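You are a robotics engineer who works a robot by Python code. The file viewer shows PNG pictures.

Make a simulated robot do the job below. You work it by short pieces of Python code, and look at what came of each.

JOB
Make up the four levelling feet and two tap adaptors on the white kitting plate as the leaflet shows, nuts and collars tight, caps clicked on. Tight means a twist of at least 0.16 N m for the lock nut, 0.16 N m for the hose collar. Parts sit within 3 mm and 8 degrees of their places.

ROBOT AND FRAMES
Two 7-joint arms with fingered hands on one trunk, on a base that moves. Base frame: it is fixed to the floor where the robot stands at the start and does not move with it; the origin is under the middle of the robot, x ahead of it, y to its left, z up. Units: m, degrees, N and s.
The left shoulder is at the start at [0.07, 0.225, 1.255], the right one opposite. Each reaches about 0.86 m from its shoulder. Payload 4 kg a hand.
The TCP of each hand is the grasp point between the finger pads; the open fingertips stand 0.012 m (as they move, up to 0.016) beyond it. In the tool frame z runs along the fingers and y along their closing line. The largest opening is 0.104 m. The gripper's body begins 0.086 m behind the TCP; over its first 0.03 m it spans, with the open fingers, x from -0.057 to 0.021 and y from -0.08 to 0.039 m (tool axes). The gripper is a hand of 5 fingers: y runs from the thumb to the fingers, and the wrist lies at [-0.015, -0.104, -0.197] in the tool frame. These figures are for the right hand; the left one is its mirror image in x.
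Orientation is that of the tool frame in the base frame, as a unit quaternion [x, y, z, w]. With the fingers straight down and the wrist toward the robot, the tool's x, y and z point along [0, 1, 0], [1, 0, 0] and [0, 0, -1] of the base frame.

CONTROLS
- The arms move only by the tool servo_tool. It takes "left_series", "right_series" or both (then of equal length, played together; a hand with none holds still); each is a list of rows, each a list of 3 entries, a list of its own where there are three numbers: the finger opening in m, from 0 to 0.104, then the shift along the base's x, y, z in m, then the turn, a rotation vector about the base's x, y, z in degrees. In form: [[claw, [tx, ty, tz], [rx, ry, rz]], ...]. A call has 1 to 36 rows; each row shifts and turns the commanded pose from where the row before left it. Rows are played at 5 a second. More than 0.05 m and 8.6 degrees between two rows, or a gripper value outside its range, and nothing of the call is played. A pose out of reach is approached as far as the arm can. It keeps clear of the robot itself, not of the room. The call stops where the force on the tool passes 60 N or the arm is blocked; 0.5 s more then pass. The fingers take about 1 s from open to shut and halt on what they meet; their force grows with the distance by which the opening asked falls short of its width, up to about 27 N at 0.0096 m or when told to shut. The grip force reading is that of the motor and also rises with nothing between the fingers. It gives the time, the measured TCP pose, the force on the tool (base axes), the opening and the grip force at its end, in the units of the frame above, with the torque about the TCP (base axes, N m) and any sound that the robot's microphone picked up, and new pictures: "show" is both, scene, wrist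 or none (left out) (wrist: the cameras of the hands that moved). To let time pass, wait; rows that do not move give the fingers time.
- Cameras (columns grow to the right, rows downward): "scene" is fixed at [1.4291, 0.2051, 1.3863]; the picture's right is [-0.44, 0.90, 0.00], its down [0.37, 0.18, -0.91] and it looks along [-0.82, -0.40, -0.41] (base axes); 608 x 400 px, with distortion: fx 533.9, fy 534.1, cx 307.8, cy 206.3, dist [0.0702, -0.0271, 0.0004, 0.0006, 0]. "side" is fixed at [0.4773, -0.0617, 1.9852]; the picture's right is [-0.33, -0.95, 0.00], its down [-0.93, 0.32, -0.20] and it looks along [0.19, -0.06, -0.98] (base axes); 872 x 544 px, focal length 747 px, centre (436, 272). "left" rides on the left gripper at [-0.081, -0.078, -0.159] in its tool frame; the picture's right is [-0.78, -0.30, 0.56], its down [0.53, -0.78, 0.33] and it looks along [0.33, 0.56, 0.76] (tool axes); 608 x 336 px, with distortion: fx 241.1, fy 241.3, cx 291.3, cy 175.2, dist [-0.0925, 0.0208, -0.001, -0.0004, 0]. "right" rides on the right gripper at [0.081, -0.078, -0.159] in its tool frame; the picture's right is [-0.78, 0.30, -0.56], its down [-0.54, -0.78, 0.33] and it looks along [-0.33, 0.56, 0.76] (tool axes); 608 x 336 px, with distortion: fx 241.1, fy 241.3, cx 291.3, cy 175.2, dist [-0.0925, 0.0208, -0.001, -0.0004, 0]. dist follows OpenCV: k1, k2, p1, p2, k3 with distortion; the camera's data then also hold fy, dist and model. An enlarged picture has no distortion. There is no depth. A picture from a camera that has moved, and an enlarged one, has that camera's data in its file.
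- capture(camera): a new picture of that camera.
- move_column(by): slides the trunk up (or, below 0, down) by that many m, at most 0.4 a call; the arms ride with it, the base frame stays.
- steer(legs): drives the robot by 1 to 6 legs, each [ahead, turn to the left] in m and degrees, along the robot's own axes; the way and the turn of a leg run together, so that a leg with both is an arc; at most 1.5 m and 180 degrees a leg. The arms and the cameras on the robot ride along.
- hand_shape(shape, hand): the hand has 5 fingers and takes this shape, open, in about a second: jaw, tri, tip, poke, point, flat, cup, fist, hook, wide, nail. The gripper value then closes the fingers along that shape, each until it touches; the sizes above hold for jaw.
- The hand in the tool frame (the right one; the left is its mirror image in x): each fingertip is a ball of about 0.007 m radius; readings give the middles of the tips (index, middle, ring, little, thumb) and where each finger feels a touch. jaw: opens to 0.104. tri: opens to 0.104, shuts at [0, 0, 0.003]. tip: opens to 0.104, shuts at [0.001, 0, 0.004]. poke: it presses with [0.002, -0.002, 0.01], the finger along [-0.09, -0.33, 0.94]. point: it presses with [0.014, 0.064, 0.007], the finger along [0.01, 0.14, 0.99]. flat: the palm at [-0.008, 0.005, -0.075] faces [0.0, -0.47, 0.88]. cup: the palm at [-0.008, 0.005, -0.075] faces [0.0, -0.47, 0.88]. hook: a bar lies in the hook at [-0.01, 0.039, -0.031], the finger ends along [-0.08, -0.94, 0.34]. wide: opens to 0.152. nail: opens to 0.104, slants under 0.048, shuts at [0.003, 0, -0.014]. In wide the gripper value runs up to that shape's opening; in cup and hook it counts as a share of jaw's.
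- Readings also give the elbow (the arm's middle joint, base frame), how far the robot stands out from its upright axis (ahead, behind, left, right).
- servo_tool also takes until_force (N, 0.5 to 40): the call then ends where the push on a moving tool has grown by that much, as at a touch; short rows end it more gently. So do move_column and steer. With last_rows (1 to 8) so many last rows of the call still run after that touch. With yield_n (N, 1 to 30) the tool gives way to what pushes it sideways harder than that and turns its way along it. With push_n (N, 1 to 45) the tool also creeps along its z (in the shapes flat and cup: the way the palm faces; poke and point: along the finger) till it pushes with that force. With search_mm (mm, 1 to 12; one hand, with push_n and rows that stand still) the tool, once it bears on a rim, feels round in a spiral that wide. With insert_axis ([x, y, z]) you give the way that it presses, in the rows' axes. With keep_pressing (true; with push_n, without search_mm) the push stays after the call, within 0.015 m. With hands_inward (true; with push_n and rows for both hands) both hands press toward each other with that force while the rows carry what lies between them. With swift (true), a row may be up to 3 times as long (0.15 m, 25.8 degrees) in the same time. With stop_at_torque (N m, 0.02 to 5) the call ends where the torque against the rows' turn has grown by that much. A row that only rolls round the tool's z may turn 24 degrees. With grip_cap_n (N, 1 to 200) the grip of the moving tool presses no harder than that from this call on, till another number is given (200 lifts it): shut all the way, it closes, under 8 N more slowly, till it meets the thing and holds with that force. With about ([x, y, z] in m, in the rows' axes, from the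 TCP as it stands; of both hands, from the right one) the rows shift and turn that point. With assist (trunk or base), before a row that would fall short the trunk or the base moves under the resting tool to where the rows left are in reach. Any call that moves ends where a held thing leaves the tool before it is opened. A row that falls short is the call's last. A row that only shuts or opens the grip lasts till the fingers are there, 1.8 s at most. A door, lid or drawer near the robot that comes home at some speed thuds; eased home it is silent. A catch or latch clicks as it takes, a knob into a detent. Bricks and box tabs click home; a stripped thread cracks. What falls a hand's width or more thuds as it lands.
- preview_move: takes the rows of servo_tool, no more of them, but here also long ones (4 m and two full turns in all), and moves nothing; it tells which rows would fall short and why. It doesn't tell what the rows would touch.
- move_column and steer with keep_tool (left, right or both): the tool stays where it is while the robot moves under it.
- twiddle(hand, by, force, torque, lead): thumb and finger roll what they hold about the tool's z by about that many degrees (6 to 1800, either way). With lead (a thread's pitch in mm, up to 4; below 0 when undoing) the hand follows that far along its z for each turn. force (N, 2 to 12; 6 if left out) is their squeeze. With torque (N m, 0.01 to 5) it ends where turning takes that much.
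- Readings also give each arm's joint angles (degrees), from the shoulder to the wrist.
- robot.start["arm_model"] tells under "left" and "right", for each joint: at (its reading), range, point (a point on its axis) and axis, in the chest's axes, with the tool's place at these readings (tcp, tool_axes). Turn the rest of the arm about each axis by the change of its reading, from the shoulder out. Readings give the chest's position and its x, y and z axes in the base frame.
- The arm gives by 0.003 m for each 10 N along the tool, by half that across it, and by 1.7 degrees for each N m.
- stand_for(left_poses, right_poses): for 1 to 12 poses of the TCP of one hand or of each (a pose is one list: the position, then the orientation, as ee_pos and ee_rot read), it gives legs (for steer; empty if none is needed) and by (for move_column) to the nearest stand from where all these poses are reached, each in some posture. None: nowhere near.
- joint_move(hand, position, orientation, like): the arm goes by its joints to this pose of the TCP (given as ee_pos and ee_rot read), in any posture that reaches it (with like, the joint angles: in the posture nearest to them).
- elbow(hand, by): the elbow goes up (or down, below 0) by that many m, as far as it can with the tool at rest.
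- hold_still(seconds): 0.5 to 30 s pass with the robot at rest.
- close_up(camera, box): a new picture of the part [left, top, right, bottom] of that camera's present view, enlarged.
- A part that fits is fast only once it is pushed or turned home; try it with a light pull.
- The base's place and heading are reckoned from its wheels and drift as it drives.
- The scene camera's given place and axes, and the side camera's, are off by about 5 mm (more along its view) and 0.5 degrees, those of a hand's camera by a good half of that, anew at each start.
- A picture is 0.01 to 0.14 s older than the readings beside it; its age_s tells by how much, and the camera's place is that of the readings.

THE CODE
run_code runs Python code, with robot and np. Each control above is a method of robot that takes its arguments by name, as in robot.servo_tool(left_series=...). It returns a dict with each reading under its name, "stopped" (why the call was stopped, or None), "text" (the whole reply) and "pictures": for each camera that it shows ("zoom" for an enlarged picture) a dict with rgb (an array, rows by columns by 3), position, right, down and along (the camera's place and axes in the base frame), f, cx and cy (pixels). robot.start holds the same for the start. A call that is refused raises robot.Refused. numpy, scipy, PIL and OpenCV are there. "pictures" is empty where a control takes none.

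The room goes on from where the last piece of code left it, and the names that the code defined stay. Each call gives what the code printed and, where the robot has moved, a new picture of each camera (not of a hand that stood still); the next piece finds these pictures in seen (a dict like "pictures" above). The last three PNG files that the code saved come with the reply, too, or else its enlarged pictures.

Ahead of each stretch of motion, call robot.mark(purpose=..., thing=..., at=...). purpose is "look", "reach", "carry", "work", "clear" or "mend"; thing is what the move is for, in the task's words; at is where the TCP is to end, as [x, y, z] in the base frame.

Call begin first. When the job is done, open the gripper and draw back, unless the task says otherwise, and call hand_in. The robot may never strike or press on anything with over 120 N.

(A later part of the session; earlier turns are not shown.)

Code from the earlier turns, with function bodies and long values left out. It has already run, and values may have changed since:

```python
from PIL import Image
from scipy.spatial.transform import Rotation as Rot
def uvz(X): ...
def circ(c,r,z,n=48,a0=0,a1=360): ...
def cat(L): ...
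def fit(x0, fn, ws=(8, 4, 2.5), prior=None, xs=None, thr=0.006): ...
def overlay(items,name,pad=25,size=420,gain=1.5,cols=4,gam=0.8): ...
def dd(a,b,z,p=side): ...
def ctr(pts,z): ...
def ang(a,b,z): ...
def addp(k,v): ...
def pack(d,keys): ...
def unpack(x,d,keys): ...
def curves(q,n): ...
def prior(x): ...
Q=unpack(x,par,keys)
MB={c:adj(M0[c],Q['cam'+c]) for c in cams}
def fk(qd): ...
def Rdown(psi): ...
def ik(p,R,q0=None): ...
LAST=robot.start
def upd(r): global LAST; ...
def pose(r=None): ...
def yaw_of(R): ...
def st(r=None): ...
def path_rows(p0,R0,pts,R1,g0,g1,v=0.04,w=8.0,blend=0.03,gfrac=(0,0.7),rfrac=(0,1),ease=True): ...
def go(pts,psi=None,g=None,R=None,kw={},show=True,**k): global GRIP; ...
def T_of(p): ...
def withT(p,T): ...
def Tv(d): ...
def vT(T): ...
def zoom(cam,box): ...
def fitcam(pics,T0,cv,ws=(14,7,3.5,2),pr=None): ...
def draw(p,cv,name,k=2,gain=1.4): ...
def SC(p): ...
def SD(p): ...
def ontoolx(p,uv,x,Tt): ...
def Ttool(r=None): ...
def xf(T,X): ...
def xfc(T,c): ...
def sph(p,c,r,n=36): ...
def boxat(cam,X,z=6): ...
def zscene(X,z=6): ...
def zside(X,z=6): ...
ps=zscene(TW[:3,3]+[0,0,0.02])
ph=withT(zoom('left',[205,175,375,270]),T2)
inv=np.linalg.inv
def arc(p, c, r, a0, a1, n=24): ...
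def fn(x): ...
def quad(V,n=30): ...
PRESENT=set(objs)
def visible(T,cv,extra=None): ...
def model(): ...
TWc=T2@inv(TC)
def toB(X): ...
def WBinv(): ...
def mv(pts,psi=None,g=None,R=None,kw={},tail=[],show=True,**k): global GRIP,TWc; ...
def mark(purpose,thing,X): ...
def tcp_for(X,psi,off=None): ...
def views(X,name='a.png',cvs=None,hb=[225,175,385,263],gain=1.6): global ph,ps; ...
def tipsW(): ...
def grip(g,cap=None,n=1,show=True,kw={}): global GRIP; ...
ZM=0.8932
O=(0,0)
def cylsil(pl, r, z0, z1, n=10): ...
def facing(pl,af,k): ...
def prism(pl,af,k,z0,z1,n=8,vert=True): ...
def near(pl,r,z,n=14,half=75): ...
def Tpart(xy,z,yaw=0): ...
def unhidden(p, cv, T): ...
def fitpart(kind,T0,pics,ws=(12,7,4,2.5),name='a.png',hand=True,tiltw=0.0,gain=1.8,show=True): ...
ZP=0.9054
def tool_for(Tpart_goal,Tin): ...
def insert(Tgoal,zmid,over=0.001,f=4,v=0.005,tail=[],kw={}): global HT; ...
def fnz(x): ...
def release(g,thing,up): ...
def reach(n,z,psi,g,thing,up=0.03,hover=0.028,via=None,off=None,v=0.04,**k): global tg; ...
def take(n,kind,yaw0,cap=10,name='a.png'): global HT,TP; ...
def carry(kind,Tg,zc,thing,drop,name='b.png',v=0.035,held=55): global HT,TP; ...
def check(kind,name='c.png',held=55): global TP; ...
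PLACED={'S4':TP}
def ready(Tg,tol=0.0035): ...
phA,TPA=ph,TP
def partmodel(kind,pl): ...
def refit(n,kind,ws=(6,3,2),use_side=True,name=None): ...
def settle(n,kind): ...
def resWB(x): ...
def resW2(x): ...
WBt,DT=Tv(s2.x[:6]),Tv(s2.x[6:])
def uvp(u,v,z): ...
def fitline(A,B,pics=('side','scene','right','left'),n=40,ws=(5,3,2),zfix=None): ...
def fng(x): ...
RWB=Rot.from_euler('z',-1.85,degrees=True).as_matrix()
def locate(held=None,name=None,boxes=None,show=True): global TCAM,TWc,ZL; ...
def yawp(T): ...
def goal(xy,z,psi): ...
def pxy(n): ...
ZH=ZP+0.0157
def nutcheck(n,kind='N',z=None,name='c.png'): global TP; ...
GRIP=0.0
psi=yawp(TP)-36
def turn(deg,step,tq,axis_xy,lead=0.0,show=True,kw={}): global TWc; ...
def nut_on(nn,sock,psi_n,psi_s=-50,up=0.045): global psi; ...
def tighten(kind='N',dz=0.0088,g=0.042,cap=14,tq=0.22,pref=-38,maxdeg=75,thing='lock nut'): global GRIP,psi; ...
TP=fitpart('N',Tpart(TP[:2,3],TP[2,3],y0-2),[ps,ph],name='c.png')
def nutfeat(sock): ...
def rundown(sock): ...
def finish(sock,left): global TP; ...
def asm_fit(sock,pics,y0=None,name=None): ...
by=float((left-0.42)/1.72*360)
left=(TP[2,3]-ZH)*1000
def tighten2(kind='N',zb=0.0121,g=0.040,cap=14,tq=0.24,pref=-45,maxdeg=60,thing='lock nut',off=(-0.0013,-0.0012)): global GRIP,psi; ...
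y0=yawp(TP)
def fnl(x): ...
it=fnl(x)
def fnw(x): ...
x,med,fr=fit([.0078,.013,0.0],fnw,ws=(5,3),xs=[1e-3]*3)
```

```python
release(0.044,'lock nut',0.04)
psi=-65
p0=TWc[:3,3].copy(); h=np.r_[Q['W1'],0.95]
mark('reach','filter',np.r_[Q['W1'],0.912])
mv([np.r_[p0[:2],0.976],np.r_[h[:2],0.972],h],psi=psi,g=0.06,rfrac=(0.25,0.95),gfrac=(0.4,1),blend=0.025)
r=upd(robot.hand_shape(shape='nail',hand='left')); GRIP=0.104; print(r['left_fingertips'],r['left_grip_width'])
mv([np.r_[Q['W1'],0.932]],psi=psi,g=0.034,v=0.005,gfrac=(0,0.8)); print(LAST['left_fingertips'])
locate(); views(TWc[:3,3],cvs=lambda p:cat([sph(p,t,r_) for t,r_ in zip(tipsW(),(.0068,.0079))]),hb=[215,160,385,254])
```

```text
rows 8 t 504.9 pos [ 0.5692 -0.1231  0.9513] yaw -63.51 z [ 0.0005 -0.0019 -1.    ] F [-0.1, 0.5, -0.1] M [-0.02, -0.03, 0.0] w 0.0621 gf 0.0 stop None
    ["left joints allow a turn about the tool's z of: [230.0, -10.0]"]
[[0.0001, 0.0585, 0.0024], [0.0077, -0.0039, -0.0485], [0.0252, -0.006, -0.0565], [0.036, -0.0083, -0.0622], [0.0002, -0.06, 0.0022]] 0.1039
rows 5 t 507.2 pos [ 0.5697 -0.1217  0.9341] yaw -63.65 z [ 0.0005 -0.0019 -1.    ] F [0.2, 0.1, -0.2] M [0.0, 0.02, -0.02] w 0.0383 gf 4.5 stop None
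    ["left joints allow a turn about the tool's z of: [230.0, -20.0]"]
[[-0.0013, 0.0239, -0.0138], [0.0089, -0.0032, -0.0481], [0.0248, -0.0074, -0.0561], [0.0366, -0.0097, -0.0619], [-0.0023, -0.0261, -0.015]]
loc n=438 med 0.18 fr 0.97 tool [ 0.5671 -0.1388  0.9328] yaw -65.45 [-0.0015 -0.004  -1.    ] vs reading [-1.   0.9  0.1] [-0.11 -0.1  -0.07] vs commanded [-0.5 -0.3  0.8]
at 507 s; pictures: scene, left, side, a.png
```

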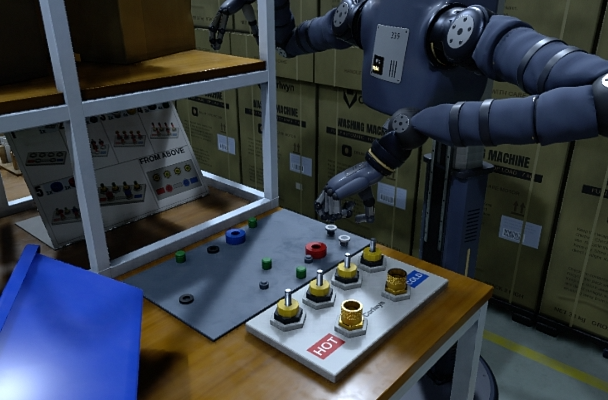

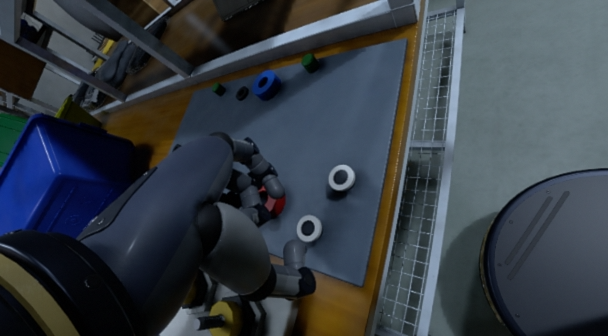

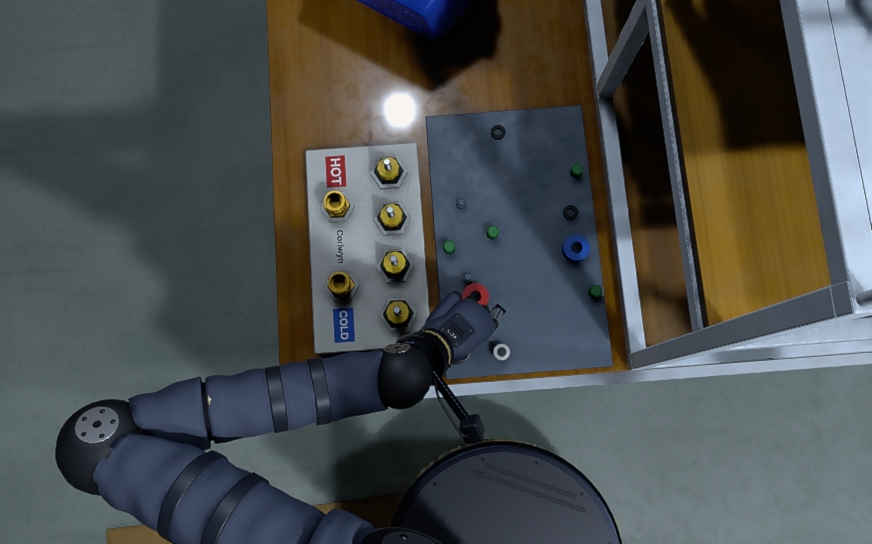

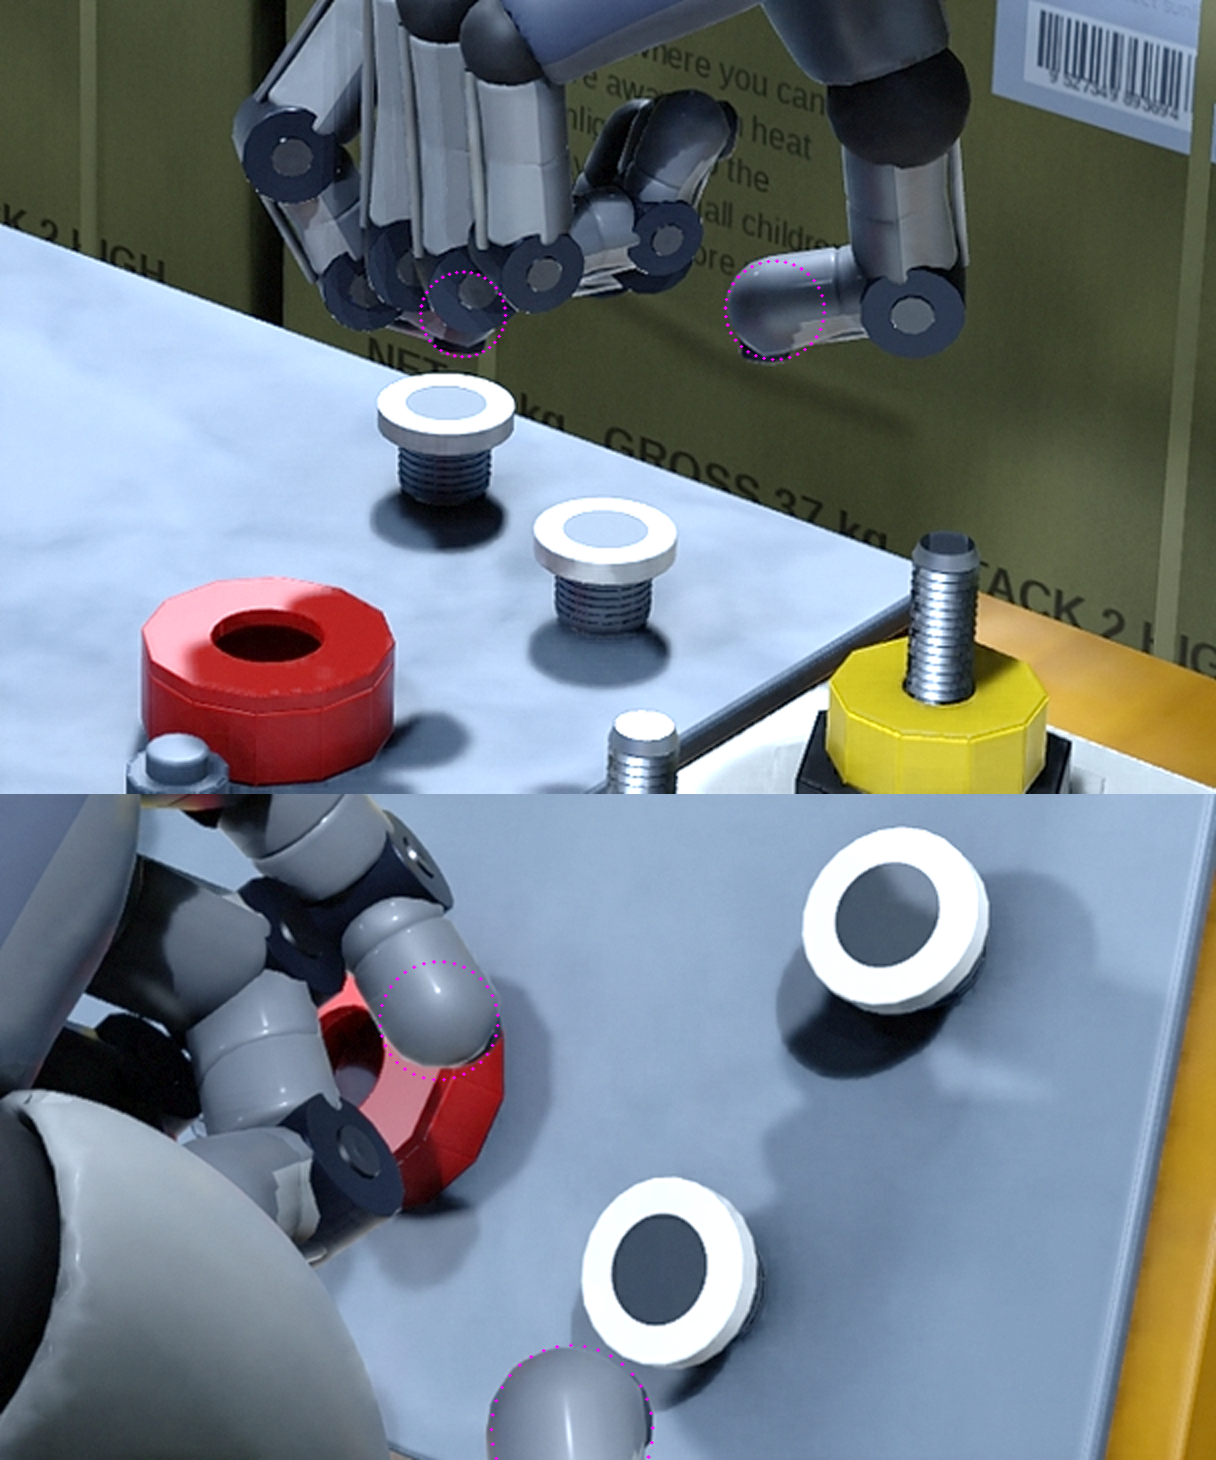

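```python
def partmodel(kind,pl,_old=partmodel):
    if kind=='W': return cat([circ(O,.0116,.016,36),circ(O,.0069,.016,30),near(pl,.0116,.0121,14,70)]+([cylsil(pl,.0078,0.002,0.007,5),near(pl,.0076,0.0005,8,55)] if pl[2]<0.8*np.hypot(*pl[:2]) else []))
    return _old(kind,pl)
_unh=unhidden
def unhidden(p,cv,T):
    if LAST['left_shape']!='nail': return _unh(p,cv,T)
    tp=np.array(LAST['left_fingertips']); ok=np.ones(len(cv[0]),bool); o=np.array(p['position']); d=cv[0]-o; L=np.linalg.norm(d,axis=1); d=d/L[:,None]
    balls=[(t+s*np.array([0,sg,-k]),r_) for t,r_,sg,k in ((tp[0],.0075,1,.3),(tp[4],.0088,-1,0)) for s in np.linspace(0,0.025,6)]
    balls+=[(np.array(a)*(1-s)+np.array(b)*s,0.009) for a,b in [((.012,.027,-.027),(.012,0,-.033)),((.028,.02,-.031),(.028,-.003,-.037)),((.045,.011,-.043),(.042,-.007,-.048))] for s in (0,.5,1)]
    for c,r_ in balls:
        c=xf(TWc,c); a=d@(c-o); dist=np.linalg.norm(c-o-d*a[:,None],axis=1); ok&=~((dist<r_)&(a<L+0.002))
    return ok
PINN=np.array([-0.0021,-0.0005,-0.0143])
tg=tcp_for(np.r_[Q['W1'],0.9107],psi,PINN)
mv([tg+[0,0,0.008],tg],psi=psi,v=0.014,blend=0.005); print(LAST['left_fingertips'])
locate(held=45); HB=[215,165,365,248]
views(np.r_[Q['W1'],0.91],cvs=lambda p:cat([sph(p,t,r_) for t,r_ in zip(tipsW(),(.0068,.0079))]),hb=HB)
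print('flange top in tool',xf(inv(TWc),np.r_[Q['W1'],0.9092])*1000)
```

```text
rows 4 t 508.3 pos [ 0.5725 -0.1215  0.8985] yaw -63.29 z [ 0.0058  0.0014 -1.    ] F [0.1, 0.5, 0.0] M [-0.02, -0.01, 0.03] w 0.0341 gf 0.1 stop None
    ["left joints allow a turn about the tool's z of: [230.0, -70.0]"]
[[-0.0015, 0.0251, -0.013], [0.0089, -0.0042, -0.0471], [0.0249, -0.0071, -0.0546], [0.0363, -0.009, -0.062], [-0.0006, -0.0253, -0.0142]]
loc n=422 med 0.15 fr 0.99 tool [ 0.5697 -0.1381  0.8964] yaw -65.07 [ 0.0051  0.0023 -1.    ] vs reading [-0.8  0.4  0.4] [-0.01  0.05 -0.02] vs commanded [ 0.  -0.1 -0. ]
flange top in tool [ -2.0281  -0.5752 -12.8484]
at 508 s; pictures: scene, left, side, a.png
```

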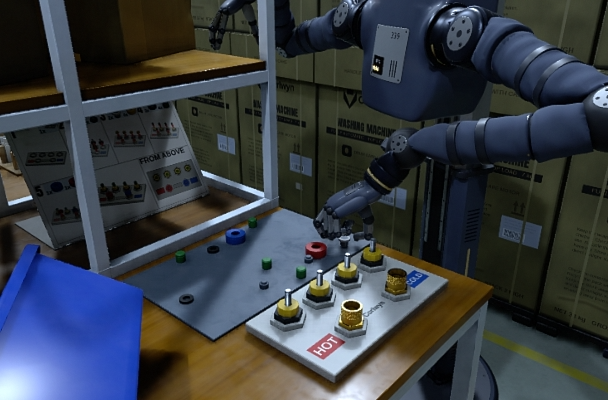

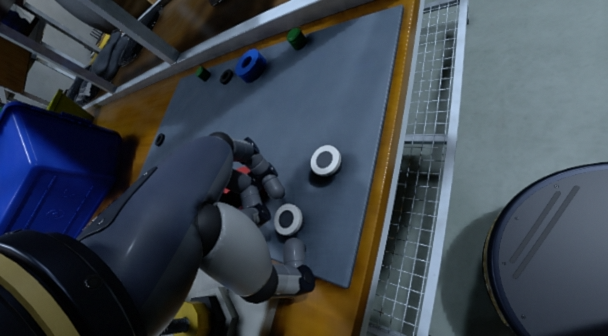

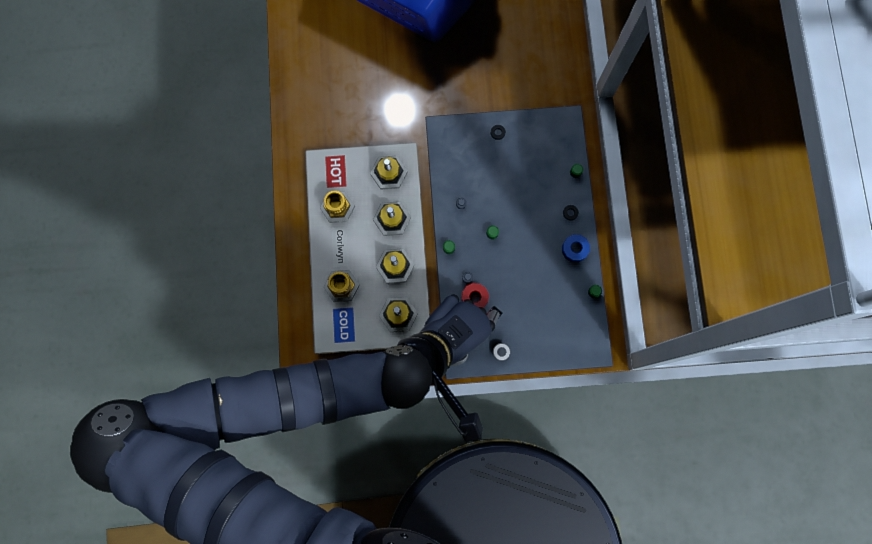

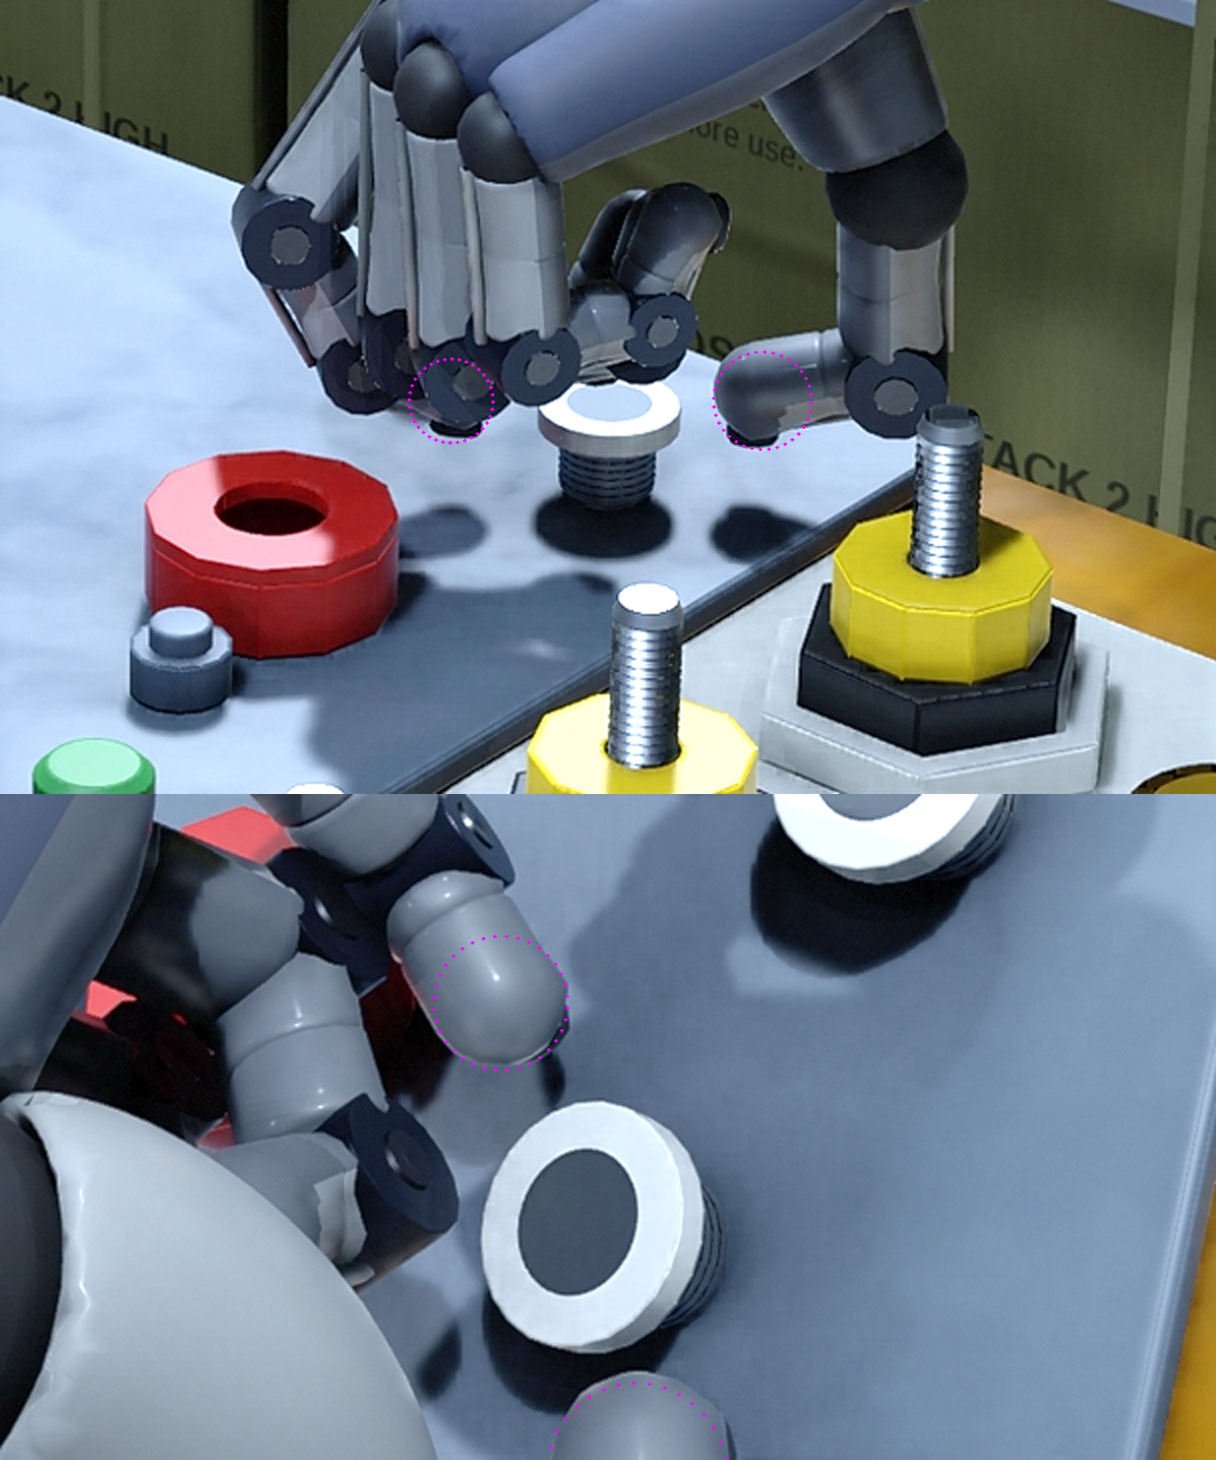

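```python
def views(X,name='a.png',cvs=None,hb=None,gain=1.6):
    global ps,ph
    if hb is None: hb=[215,170,355,247] if LAST['left_shape']=='nail' else [225,175,385,263]
    ps=zscene(X); ph=withT(zoom('left',hb),TCAM)
    if name: Image.fromarray(np.vstack([draw(p,cvs(p) if cvs else None,None,gain=gain) for p in (ps,ph)])).save(name)
grip(0.0,cap=4); PRESENT.discard('W1'); print(LAST.get('left_touch'))
locate(held=45); views(np.r_[Q['W1'],0.905],name=None)
TP=fitpart('W',Tpart(Q['W1'],ZM),[ps,ph],gain=1.3); HT=inv(TWc)@TP; print(HT[:3,2])
```

```text
t 509.6 pos [ 0.5722 -0.1221  0.9004] yaw -63.18 z [ 0.0073  0.0038 -1.    ] F [-0.7, 0.0, 2.1] M [0.01, -0.02, 0.0] w 0.0191 gf 4.0 stop None
    ["left joints allow a turn about the tool's z of: [230.0, -70.0]"]
   tips [[-0.0029, 0.0151, -0.0141], [-0.0023, -0.0196, -0.0154]]
[[-0.0008, 0.0102, -0.0105], None, None, None, [-0.0009, -0.0136, -0.01]]
loc n=421 med 0.15 fr 0.98 tool [ 0.5699 -0.1382  0.897 ] yaw -65.03 [ 0.0073  0.0024 -1.    ] vs reading [-0.4 -0.7  0.9] [-0.    0.03  0.  ] vs commanded [ 0.2 -0.1  0.7]
W bottom [ 0.5676 -0.1376  0.8931] yaw -0.0 tilt [0.2 0.3] med 0.28 fr 0.91 in tool [-1.9 -1.5  3.9]
[ 0.0137 -0.0029 -0.9999]
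at 510 s; pictures: scene, left, side, a.png
```

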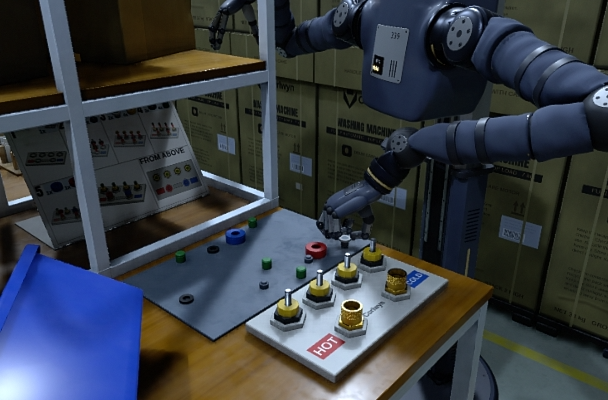

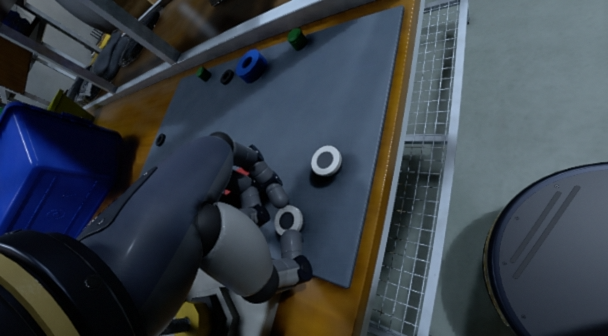

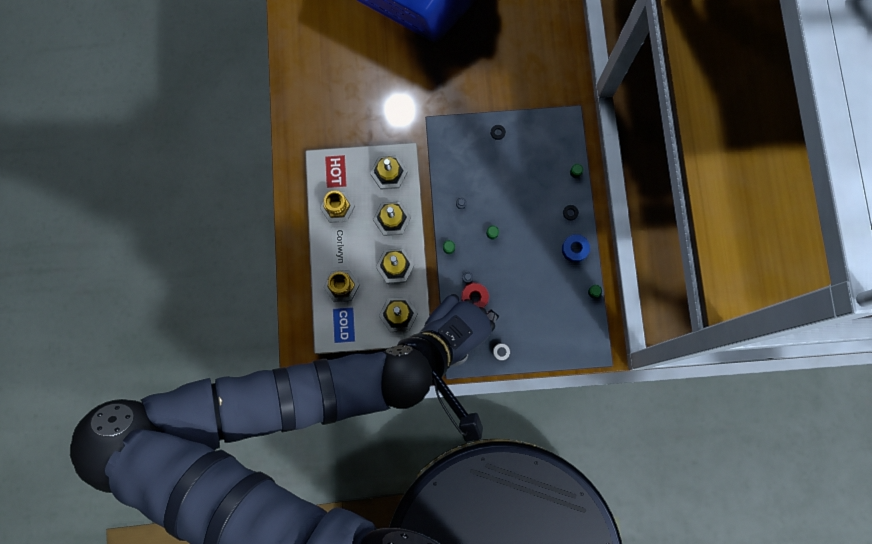

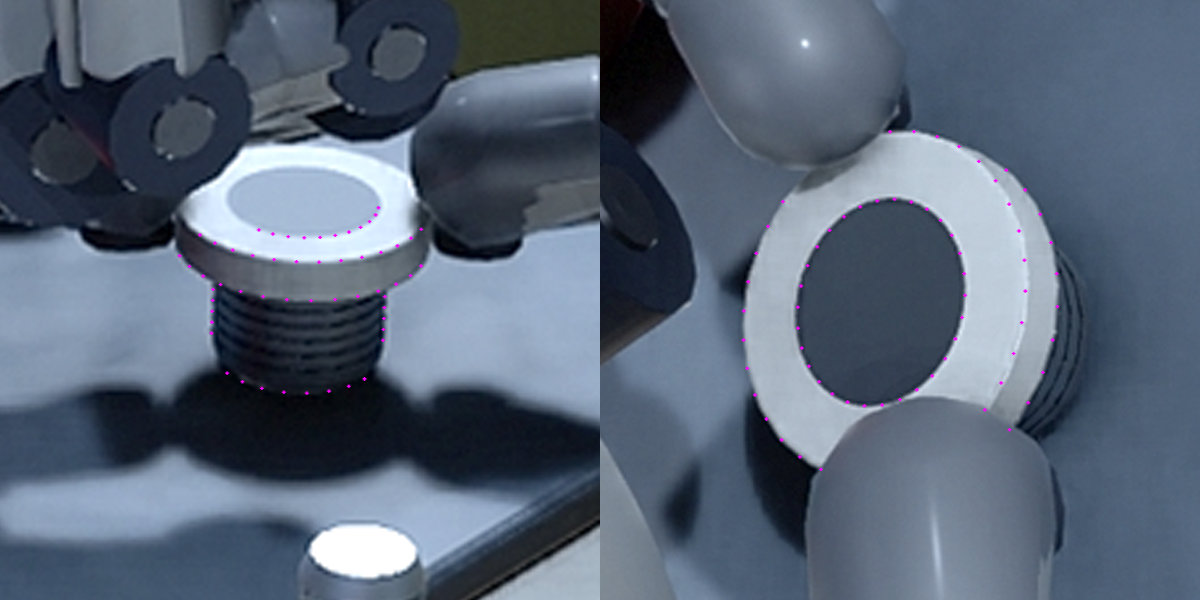

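```python
ZR=ZP+0.0373
refit('SC','A'); settle('SC','A')
def carry(kind,Tg,zc,thing,drop,name='b.png',v=0.035,held=55,soft=False,gain=1.8):
    global TP,HT,TWc
    G=tool_for(Tg,HT); p0=TWc[:3,3].copy(); dz=zc-TP[2,3]
    mark('carry',thing,G[:3,3]-[0,0,drop])
    zt=max(p0[2]+dz,G[2,3]+0.008); head=[]
    if soft: head=[[GRIP,[0,0,0.004],[0,0,0]],[GRIP,[0,0,0.008],[0,0,0]]]; TWc=TWc.copy(); TWc[2,3]+=0.012
    mv([np.r_[p0[:2],zt],np.r_[G[:2,3],zt],G[:3,3]],R=G[:3,:3],v=v,rfrac=(0.2,0.9),blend=0.02,head=head)
    locate(held=held); views(Tg[:3,3]+[0,0,0.008],name=None)
    TP=fitpart(kind,TWc@HT,[ps,ph],name=name,gain=gain); HT=inv(TWc)@TP; print('   off mm',((TP[:3,3]-Tg[:3,3])*1000).round(1),LAST.get('left_touch'))
def mv(pts,psi=None,g=None,R=None,kw={},tail=[],head=[],show=True,**k):
    global GRIP,TWc
    p0,R0=TWc[:3,3].copy(),TWc[:3,:3].copy(); R1=R if R is not None else (Rdown(psi) if psi is not None else R0)
    g=GRIP if g is None else g
    rows=head+path_rows(p0,R0,pts,R1,GRIP,g,**k)+tail
    rows=[[r[0],[float(a) for a in RWB.T@r[1]],[float(a) for a in RWB.T@r[2]]] for r in rows]
    GRIP=rows[-1][0]
    r=upd(robot.servo_tool(left_series=rows,**kw))
    if r['stopped'] or 'until_force' in kw or 'push_n' in kw: TWc=WBt@Ttool()@DT
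    else: TWc=np.eye(4); TWc[:3,:3]=R1; TWc[:3,3]=pts[-1]+sum((np.array(t[1]) for t in tail),np.zeros(3))
    if show: print('rows',len(rows),end=' '); st()
    return r
carry('W',goal(pxy('SC'),ZR+0.003,-65),0.968,'filter',0.014,soft=True,held=45,v=0.03,gain=1.3); print(HT[:3,2])
```

```text
SC [  0.7034   0.0079   0.9051 -16.3349] vs socket [0. 0.] 0.43 0.89
rows 13 t 512.8 pos [0.7031 0.0273 0.9502] yaw -63.18 z [ 0.0161  0.01   -0.9998] F [-0.3, 0.3, 0.0] M [0.01, 0.0, 0.0] w 0.0172 gf 2.9 stop None
    ["left joints allow a turn about the tool's z of: [170.0, 0.0]"]
loc n=590 med 0.20 fr 0.93 tool [0.7057 0.0082 0.9491] yaw -65.08 [ 0.0135  0.0081 -0.9999] vs reading [ 0.7 -1.2 -0.2] [ 0.04 -0.1   0.04] vs commanded [ 0.   0.8 -0.5]
W bottom [0.7033 0.0085 0.9428] yaw -0.0 tilt [ 0.6 -2.5] med 0.46 fr 0.81 in tool [-2.  -1.3  6.3]
   off mm [-0.   0.6 -2.9] [[-0.0008, 0.0105, -0.0082], None, None, None, [-0.002, -0.0119, -0.0086]]
[ 0.0074  0.0428 -0.9991]
at 513 s; pictures: scene, left, side, b.png
```

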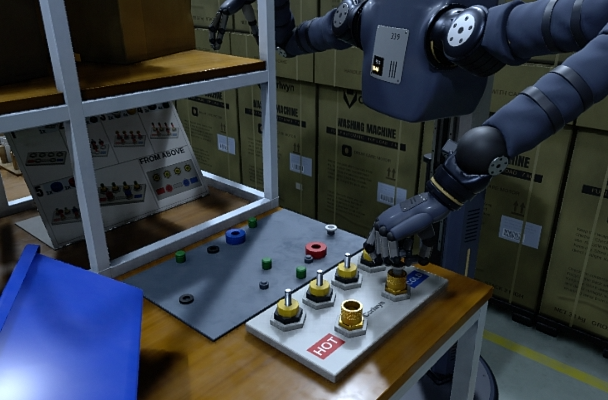

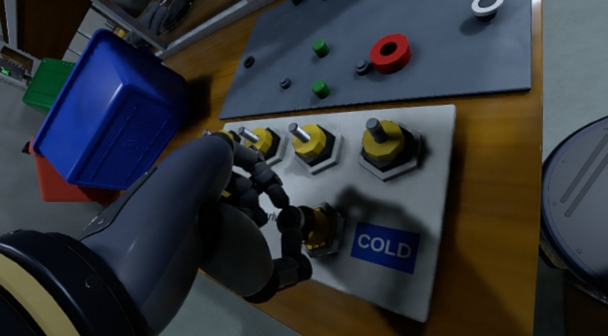

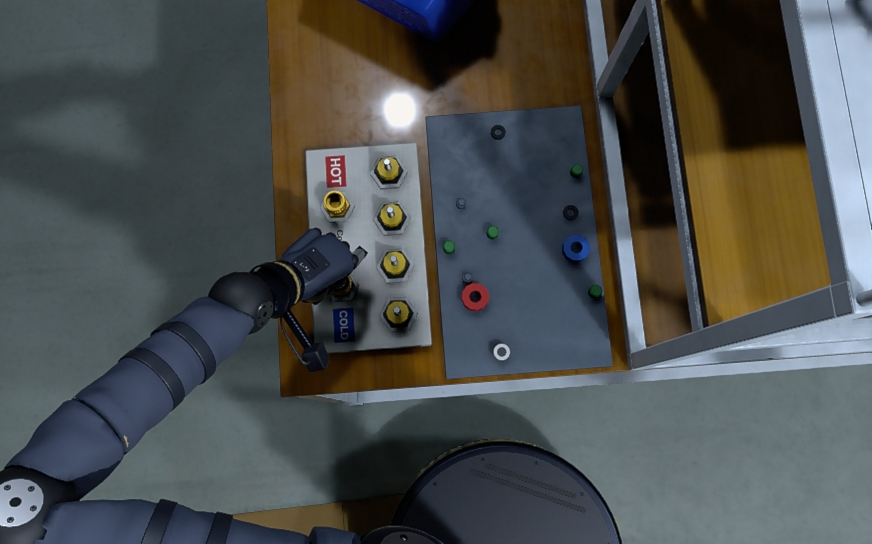

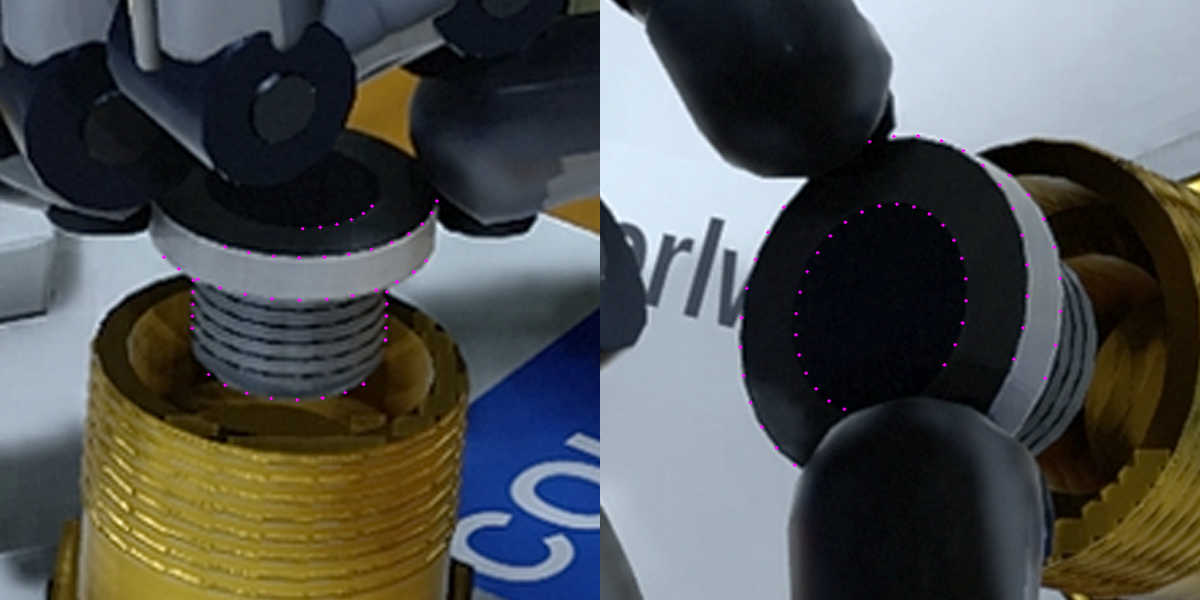

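```python
def upright(xy,z):
    # goal pose for a round part with the least turn of the tool
    T=np.eye(4); a=np.cross(TP[:3,2],[0,0,1.]); T[:3,:3]=Rot.from_rotvec(a/max(np.linalg.norm(a),1e-9)*np.arccos(np.clip(TP[2,2],-1,1))).as_matrix()@TP[:3,:3]; T[:3,3]=np.r_[xy,z]; return T
insert(upright(pxy('SC'),ZR-0.0132),0.938,over=0.0003,f=2,v=0.003)
locate(held=45); views(np.r_[pxy('SC'),ZR],name=None); TP=fitpart('W',TWc@HT,[ps,ph],name='c.png',gain=1.6)
print('flange centre off',((xf(TP,[0,0,.014])-np.r_[pxy('SC'),ZR])*1000).round(1),LAST.get('left_touch'))
```

```text
rows 5 t 514.2 pos [0.7019 0.0295 0.9359] yaw -62.83 z [ 0.0274 -0.0283 -0.9992] F [0.2, -1.0, 0.7] M [-0.03, 0.01, 0.03] w 0.0172 gf 2.7 stop None
    ["left joints allow a turn about the tool's z of: [170.0, 0.0]"]
loc n=573 med 0.18 fr 0.94 tool [0.7053 0.009  0.9362] yaw -64.68 [ 0.0228 -0.0273 -0.9994] vs reading [-0.1 -0.1 -0.4] [ 0.11 -0.01 -0.03] vs commanded [ 1.  -0.5  1.5]
W bottom [0.704  0.0087 0.9294] yaw 0.3 tilt [-1.3  0.2] med 0.32 fr 0.80 in tool [-1.4 -0.5  6.8]
flange centre off [0.3 0.8 0.7] [[-0.0006, 0.0102, -0.0077], None, None, None, [-0.0021, -0.0116, -0.0081]]
at 514 s; pictures: scene, left, side, c.png
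```

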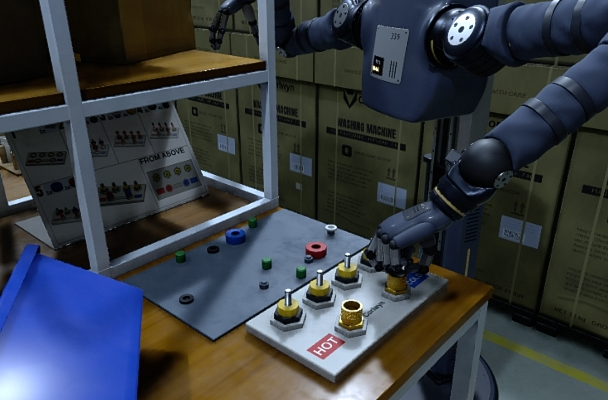

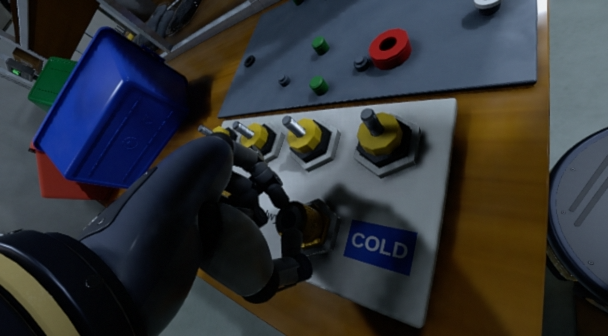

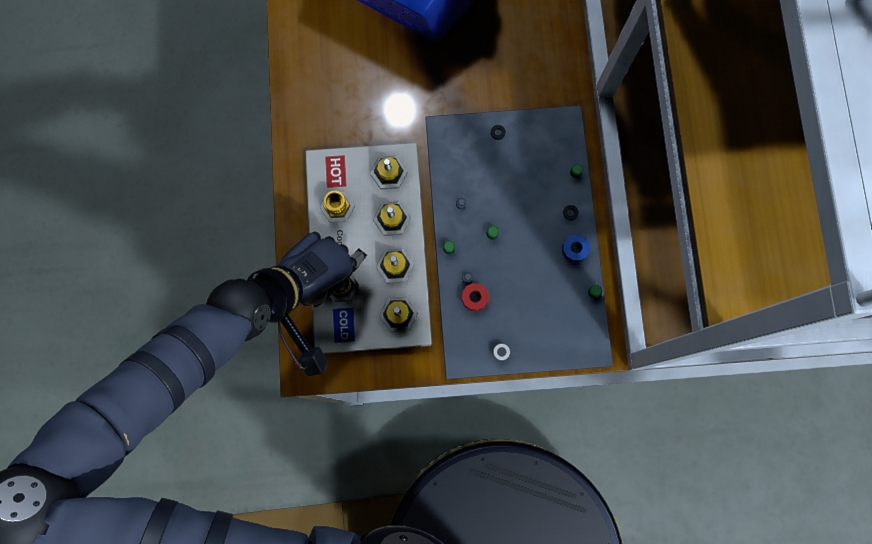

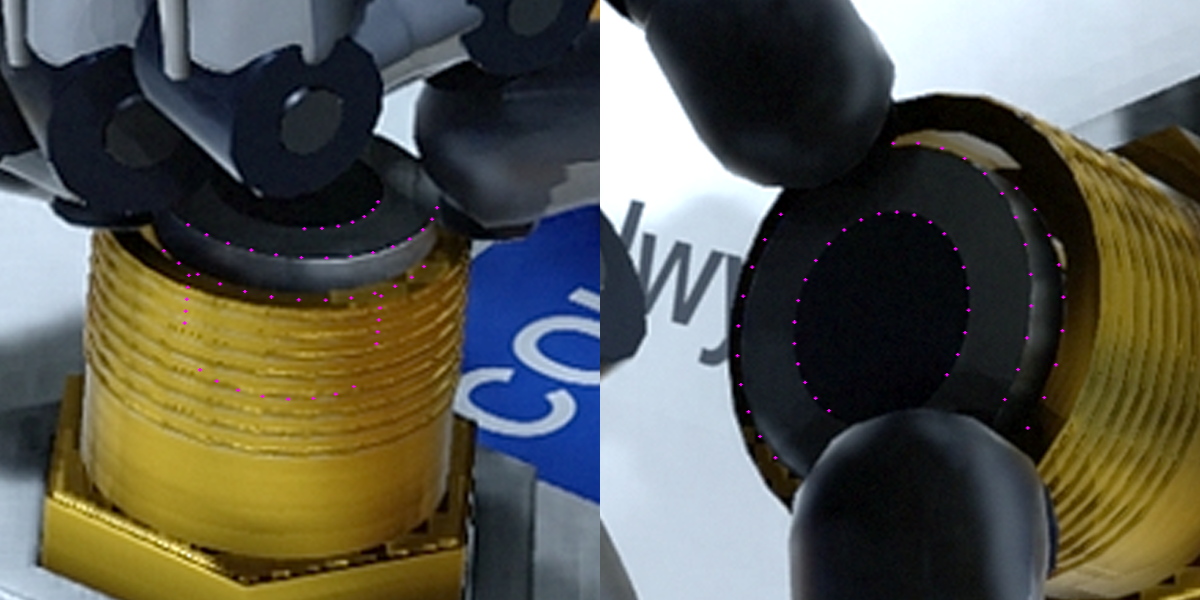

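```python
mark('clear','filter',TWc[:3,3]+[0,0,0.012])
upd(robot.servo_tool(left_series=[[0.030,[0,0,0],[0,0,0]]])); GRIP=0.030; st()
locate(held=45); views(np.r_[pxy('SC'),ZR],name=None)
def seatcheck(kind,sock,z,name='c.png',pics=None):
    pics=pics or [ps,ph]; T0=Tpart(pxy(sock),z); h={'W':.016,'R':.0049}[kind]; ri={'W':.0069,'R':.0058}[kind]
    def ok(p,c):
        o=p['position']; t=(ZR-c[0][:,2])/(o[2]-c[0][:,2]); X=c[0]+(o-c[0])*t[:,None]; k=(t<0)|(np.linalg.norm(X[:,:2]-pxy(sock),axis=1)<0.0118); return k&unhidden(p,c,None)
    loc=[]
    for p in pics:
        c=cat([circ(O,ri,h,40),circ(O,.0115,h,50)]); k=ok(p,xfc(T0,c)); loc.append((c[0][k],c[1][k]))
    fn=lambda d:[(p,xfc(T0@Tv(np.r_[0,0,h,0,0,0])@Tv(np.r_[d,0])@Tv(np.r_[0,0,-h,0,0,0]),c)) for p,c in zip(pics,loc) if len(c[0])]
    d,med,fr=fit(np.zeros(5),fn,ws=(8,5,3),xs=np.r_[[1e-3]*3,.03,.03],prior=lambda d:np.r_[d[:2]*500,d[3:]*5],thr=0.003)
    print(kind,sock,'off mm',(d[:3]*1000).round(1),'tilt',np.degrees(d[3:]).round(1),round(med,2),round(fr,2))
    if name: overlay(fn(d),name,size=600,pad=70,gain=3.0,gam=0.7)
    return d
seatcheck('W','SC',ZR-0.0092-0.012)
```

```text
t 515.5 pos [0.7019 0.0296 0.9359] yaw -62.83 z [ 0.0245 -0.0249 -0.9994] F [-0.1, 0.4, 0.3] M [-0.07, 0.01, 0.02] w 0.03 gf 0.0 stop None
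    ["left joints allow a turn about the tool's z of: [170.0, 0.0]"]
loc n=573 med 0.16 fr 0.94 tool [0.7053 0.0091 0.9362] yaw -64.70 [ 0.0225 -0.0267 -0.9994] vs reading [-0.  -0.2 -0.4] [ 0.05  0.01 -0.02] vs commanded [0.  0.1 0. ]
W SC off mm [-0.4  0.8 -0.3] tilt [ 0.1 -0.4] 0.29 0.89
at 515 s; pictures: scene, left, side, c.png
```

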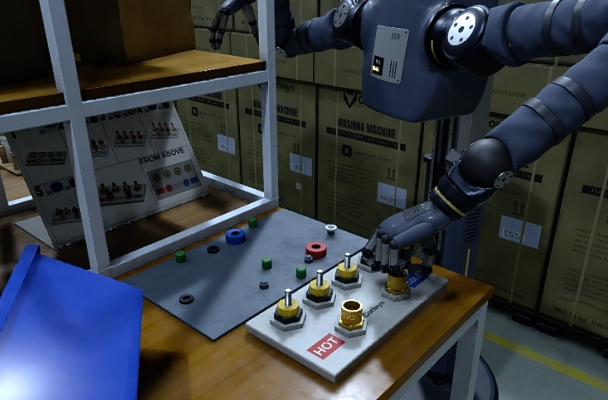

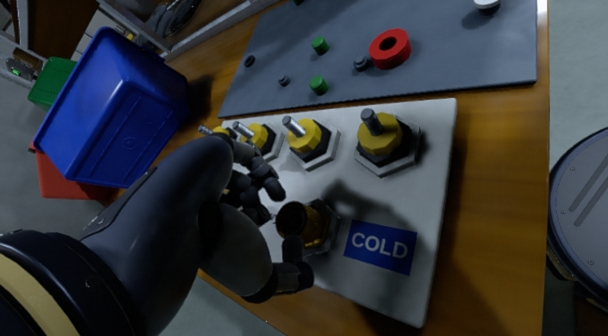

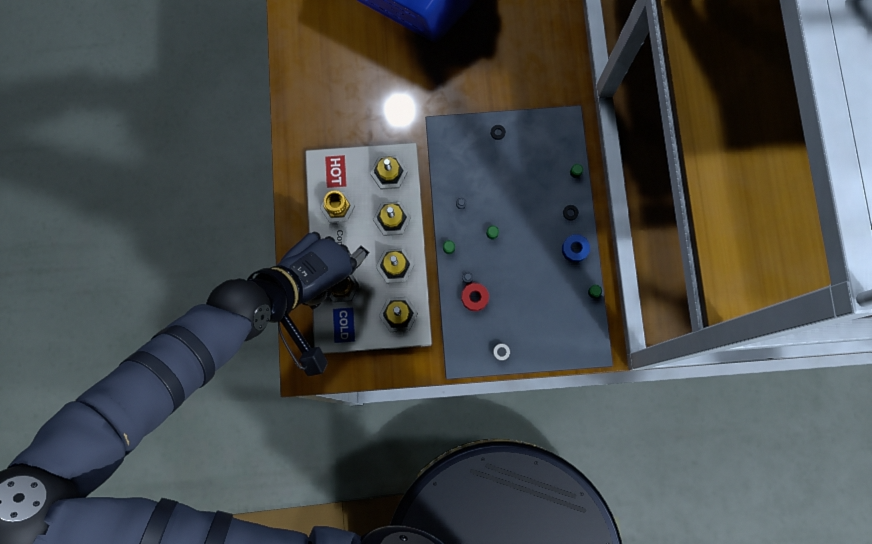

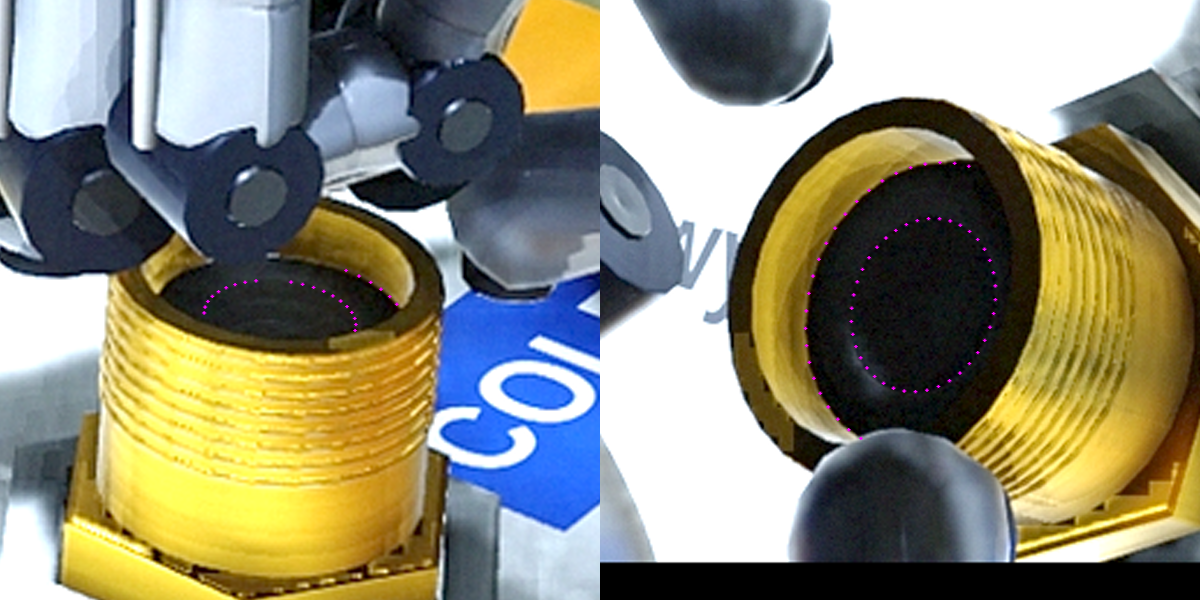

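```python
psi=-65
reach('W2',0.9105,psi,0.034,'filter',up=0.034,hover=0.024,via=0.962,off=PINN)
mv([tg],psi=psi,v=0.014,show=False); locate(held=45)
e=xf(inv(TWc),np.r_[Q['W2'],0.9092])*1000; print('flange top in tool',e)
assert abs(e[2]+13)<0.9 and abs(e[0]+2)<1.2
grip(0.0,cap=4); PRESENT.discard('W2'); print(LAST.get('left_touch'))
locate(held=45); views(np.r_[Q['W2'],0.905],name=None)
TP=fitpart('W',Tpart(Q['W2'],ZM),[ps,ph],gain=1.3); HT=inv(TWc)@TP; print(HT[:3,2])
assert LAST['left_grip_width']>0.016 and abs(HT[2,2])>0.997
refit('SH','A',use_side=False); settle('SH','A')
carry('W',goal(pxy('SH'),ZR+0.004,-65),0.968,'filter',0.014,soft=True,held=45,v=0.03,gain=1.3); print(HT[:3,2])
```

```text
rows 10 t 518.0 pos [ 0.5422 -0.1657  0.9211] yaw -63.51 z [ 0.0023 -0.0097 -0.9999] F [0.4, 0.4, 0.0] M [-0.02, -0.03, -0.03] w 0.0338 gf 0.0 stop None
    ["left joints allow a turn about the tool's z of: [240.0, -60.0]"]
loc n=351 med 0.14 fr 0.96 tool [ 0.5384 -0.1811  0.9195] yaw -65.52 [ 0.0001 -0.0096 -1.    ] vs reading [-1.   0.  -0.1] [-0.05 -0.03  0.09] vs commanded [ 0.  -0.8 -0.7]
loc n=287 med 0.15 fr 0.99 tool [ 0.5385 -0.1798  0.8968] yaw -65.16 [-0.0052 -0.0021 -1.    ] vs reading [-0.4 -0.  -0.6] [ 0.01 -0.03  0.12] vs commanded [0.1 0.5 0.6]
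flange top in tool [ -2.4714  -0.0462 -12.3909]
t 520.2 pos [ 0.5425 -0.1654  0.8987] yaw -63.18 z [-0.0039 -0.0009 -1.    ] F [0.4, -0.2, 1.4] M [0.0, -0.01, -0.02] w 0.0191 gf 3.7 stop None
    ["left joints allow a turn about the tool's z of: [240.0, -60.0]"]
   tips [[-0.003, 0.0162, -0.0136], [-0.0023, -0.0175, -0.0161]]
[[-0.0014, 0.0104, -0.0098], None, None, None, [-0.0008, -0.0123, -0.0096]]
loc n=286 med 0.16 fr 1.00 tool [ 0.5384 -0.1803  0.8967] yaw -65.17 [-0.0057 -0.0015 -1.    ] vs reading [-0.4  0.1 -0.6] [ 0.   -0.03  0.12] vs commanded [-0.1 -0.5 -0.1]
W bottom [ 0.5368 -0.1801  0.8936] yaw 0.0 tilt [-0.   1.5] med 0.27 fr 0.87 in tool [-1.3 -0.8  3.1]
[ 0.005  -0.0251 -0.9997]
SH [  0.8203  -0.0226   0.9054 -15.7219] vs socket [0.6 0.2] 0.19 0.86
rows 17 t 524.1 pos [0.8213 0.0007 0.9517] yaw -62.81 z [ 0.0012  0.0291 -0.9996] F [0.1, -0.1, -0.1] M [-0.01, 0.01, -0.01] w 0.0163 gf 4.1 stop None
    ["left joints allow a turn about the tool's z of: [140.0, -190.0]"]
loc n=603 med 0.21 fr 0.92 tool [ 0.823  -0.0224  0.9492] yaw -64.70 [-0.0007  0.029  -0.9996] vs reading [ 0.2 -0.2  0.1] [ 0.   -0.07  0.02] vs commanded [ 1.2  0.4 -0.6]
W bottom [ 0.8223 -0.0225  0.944 ] yaw 0.5 tilt [-4.5  2.5] med 0.35 fr 0.92 in tool [-0.7 -0.1  5.2]
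   off mm [ 2.   0.1 -2.7] [[-0.001, 0.0095, -0.0077], None, None, None, [-0.0012, -0.0129, -0.0068]]
[-0.0403 -0.0987 -0.9943]
at 524 s; pictures: scene, left, side, a.png, b.png
```

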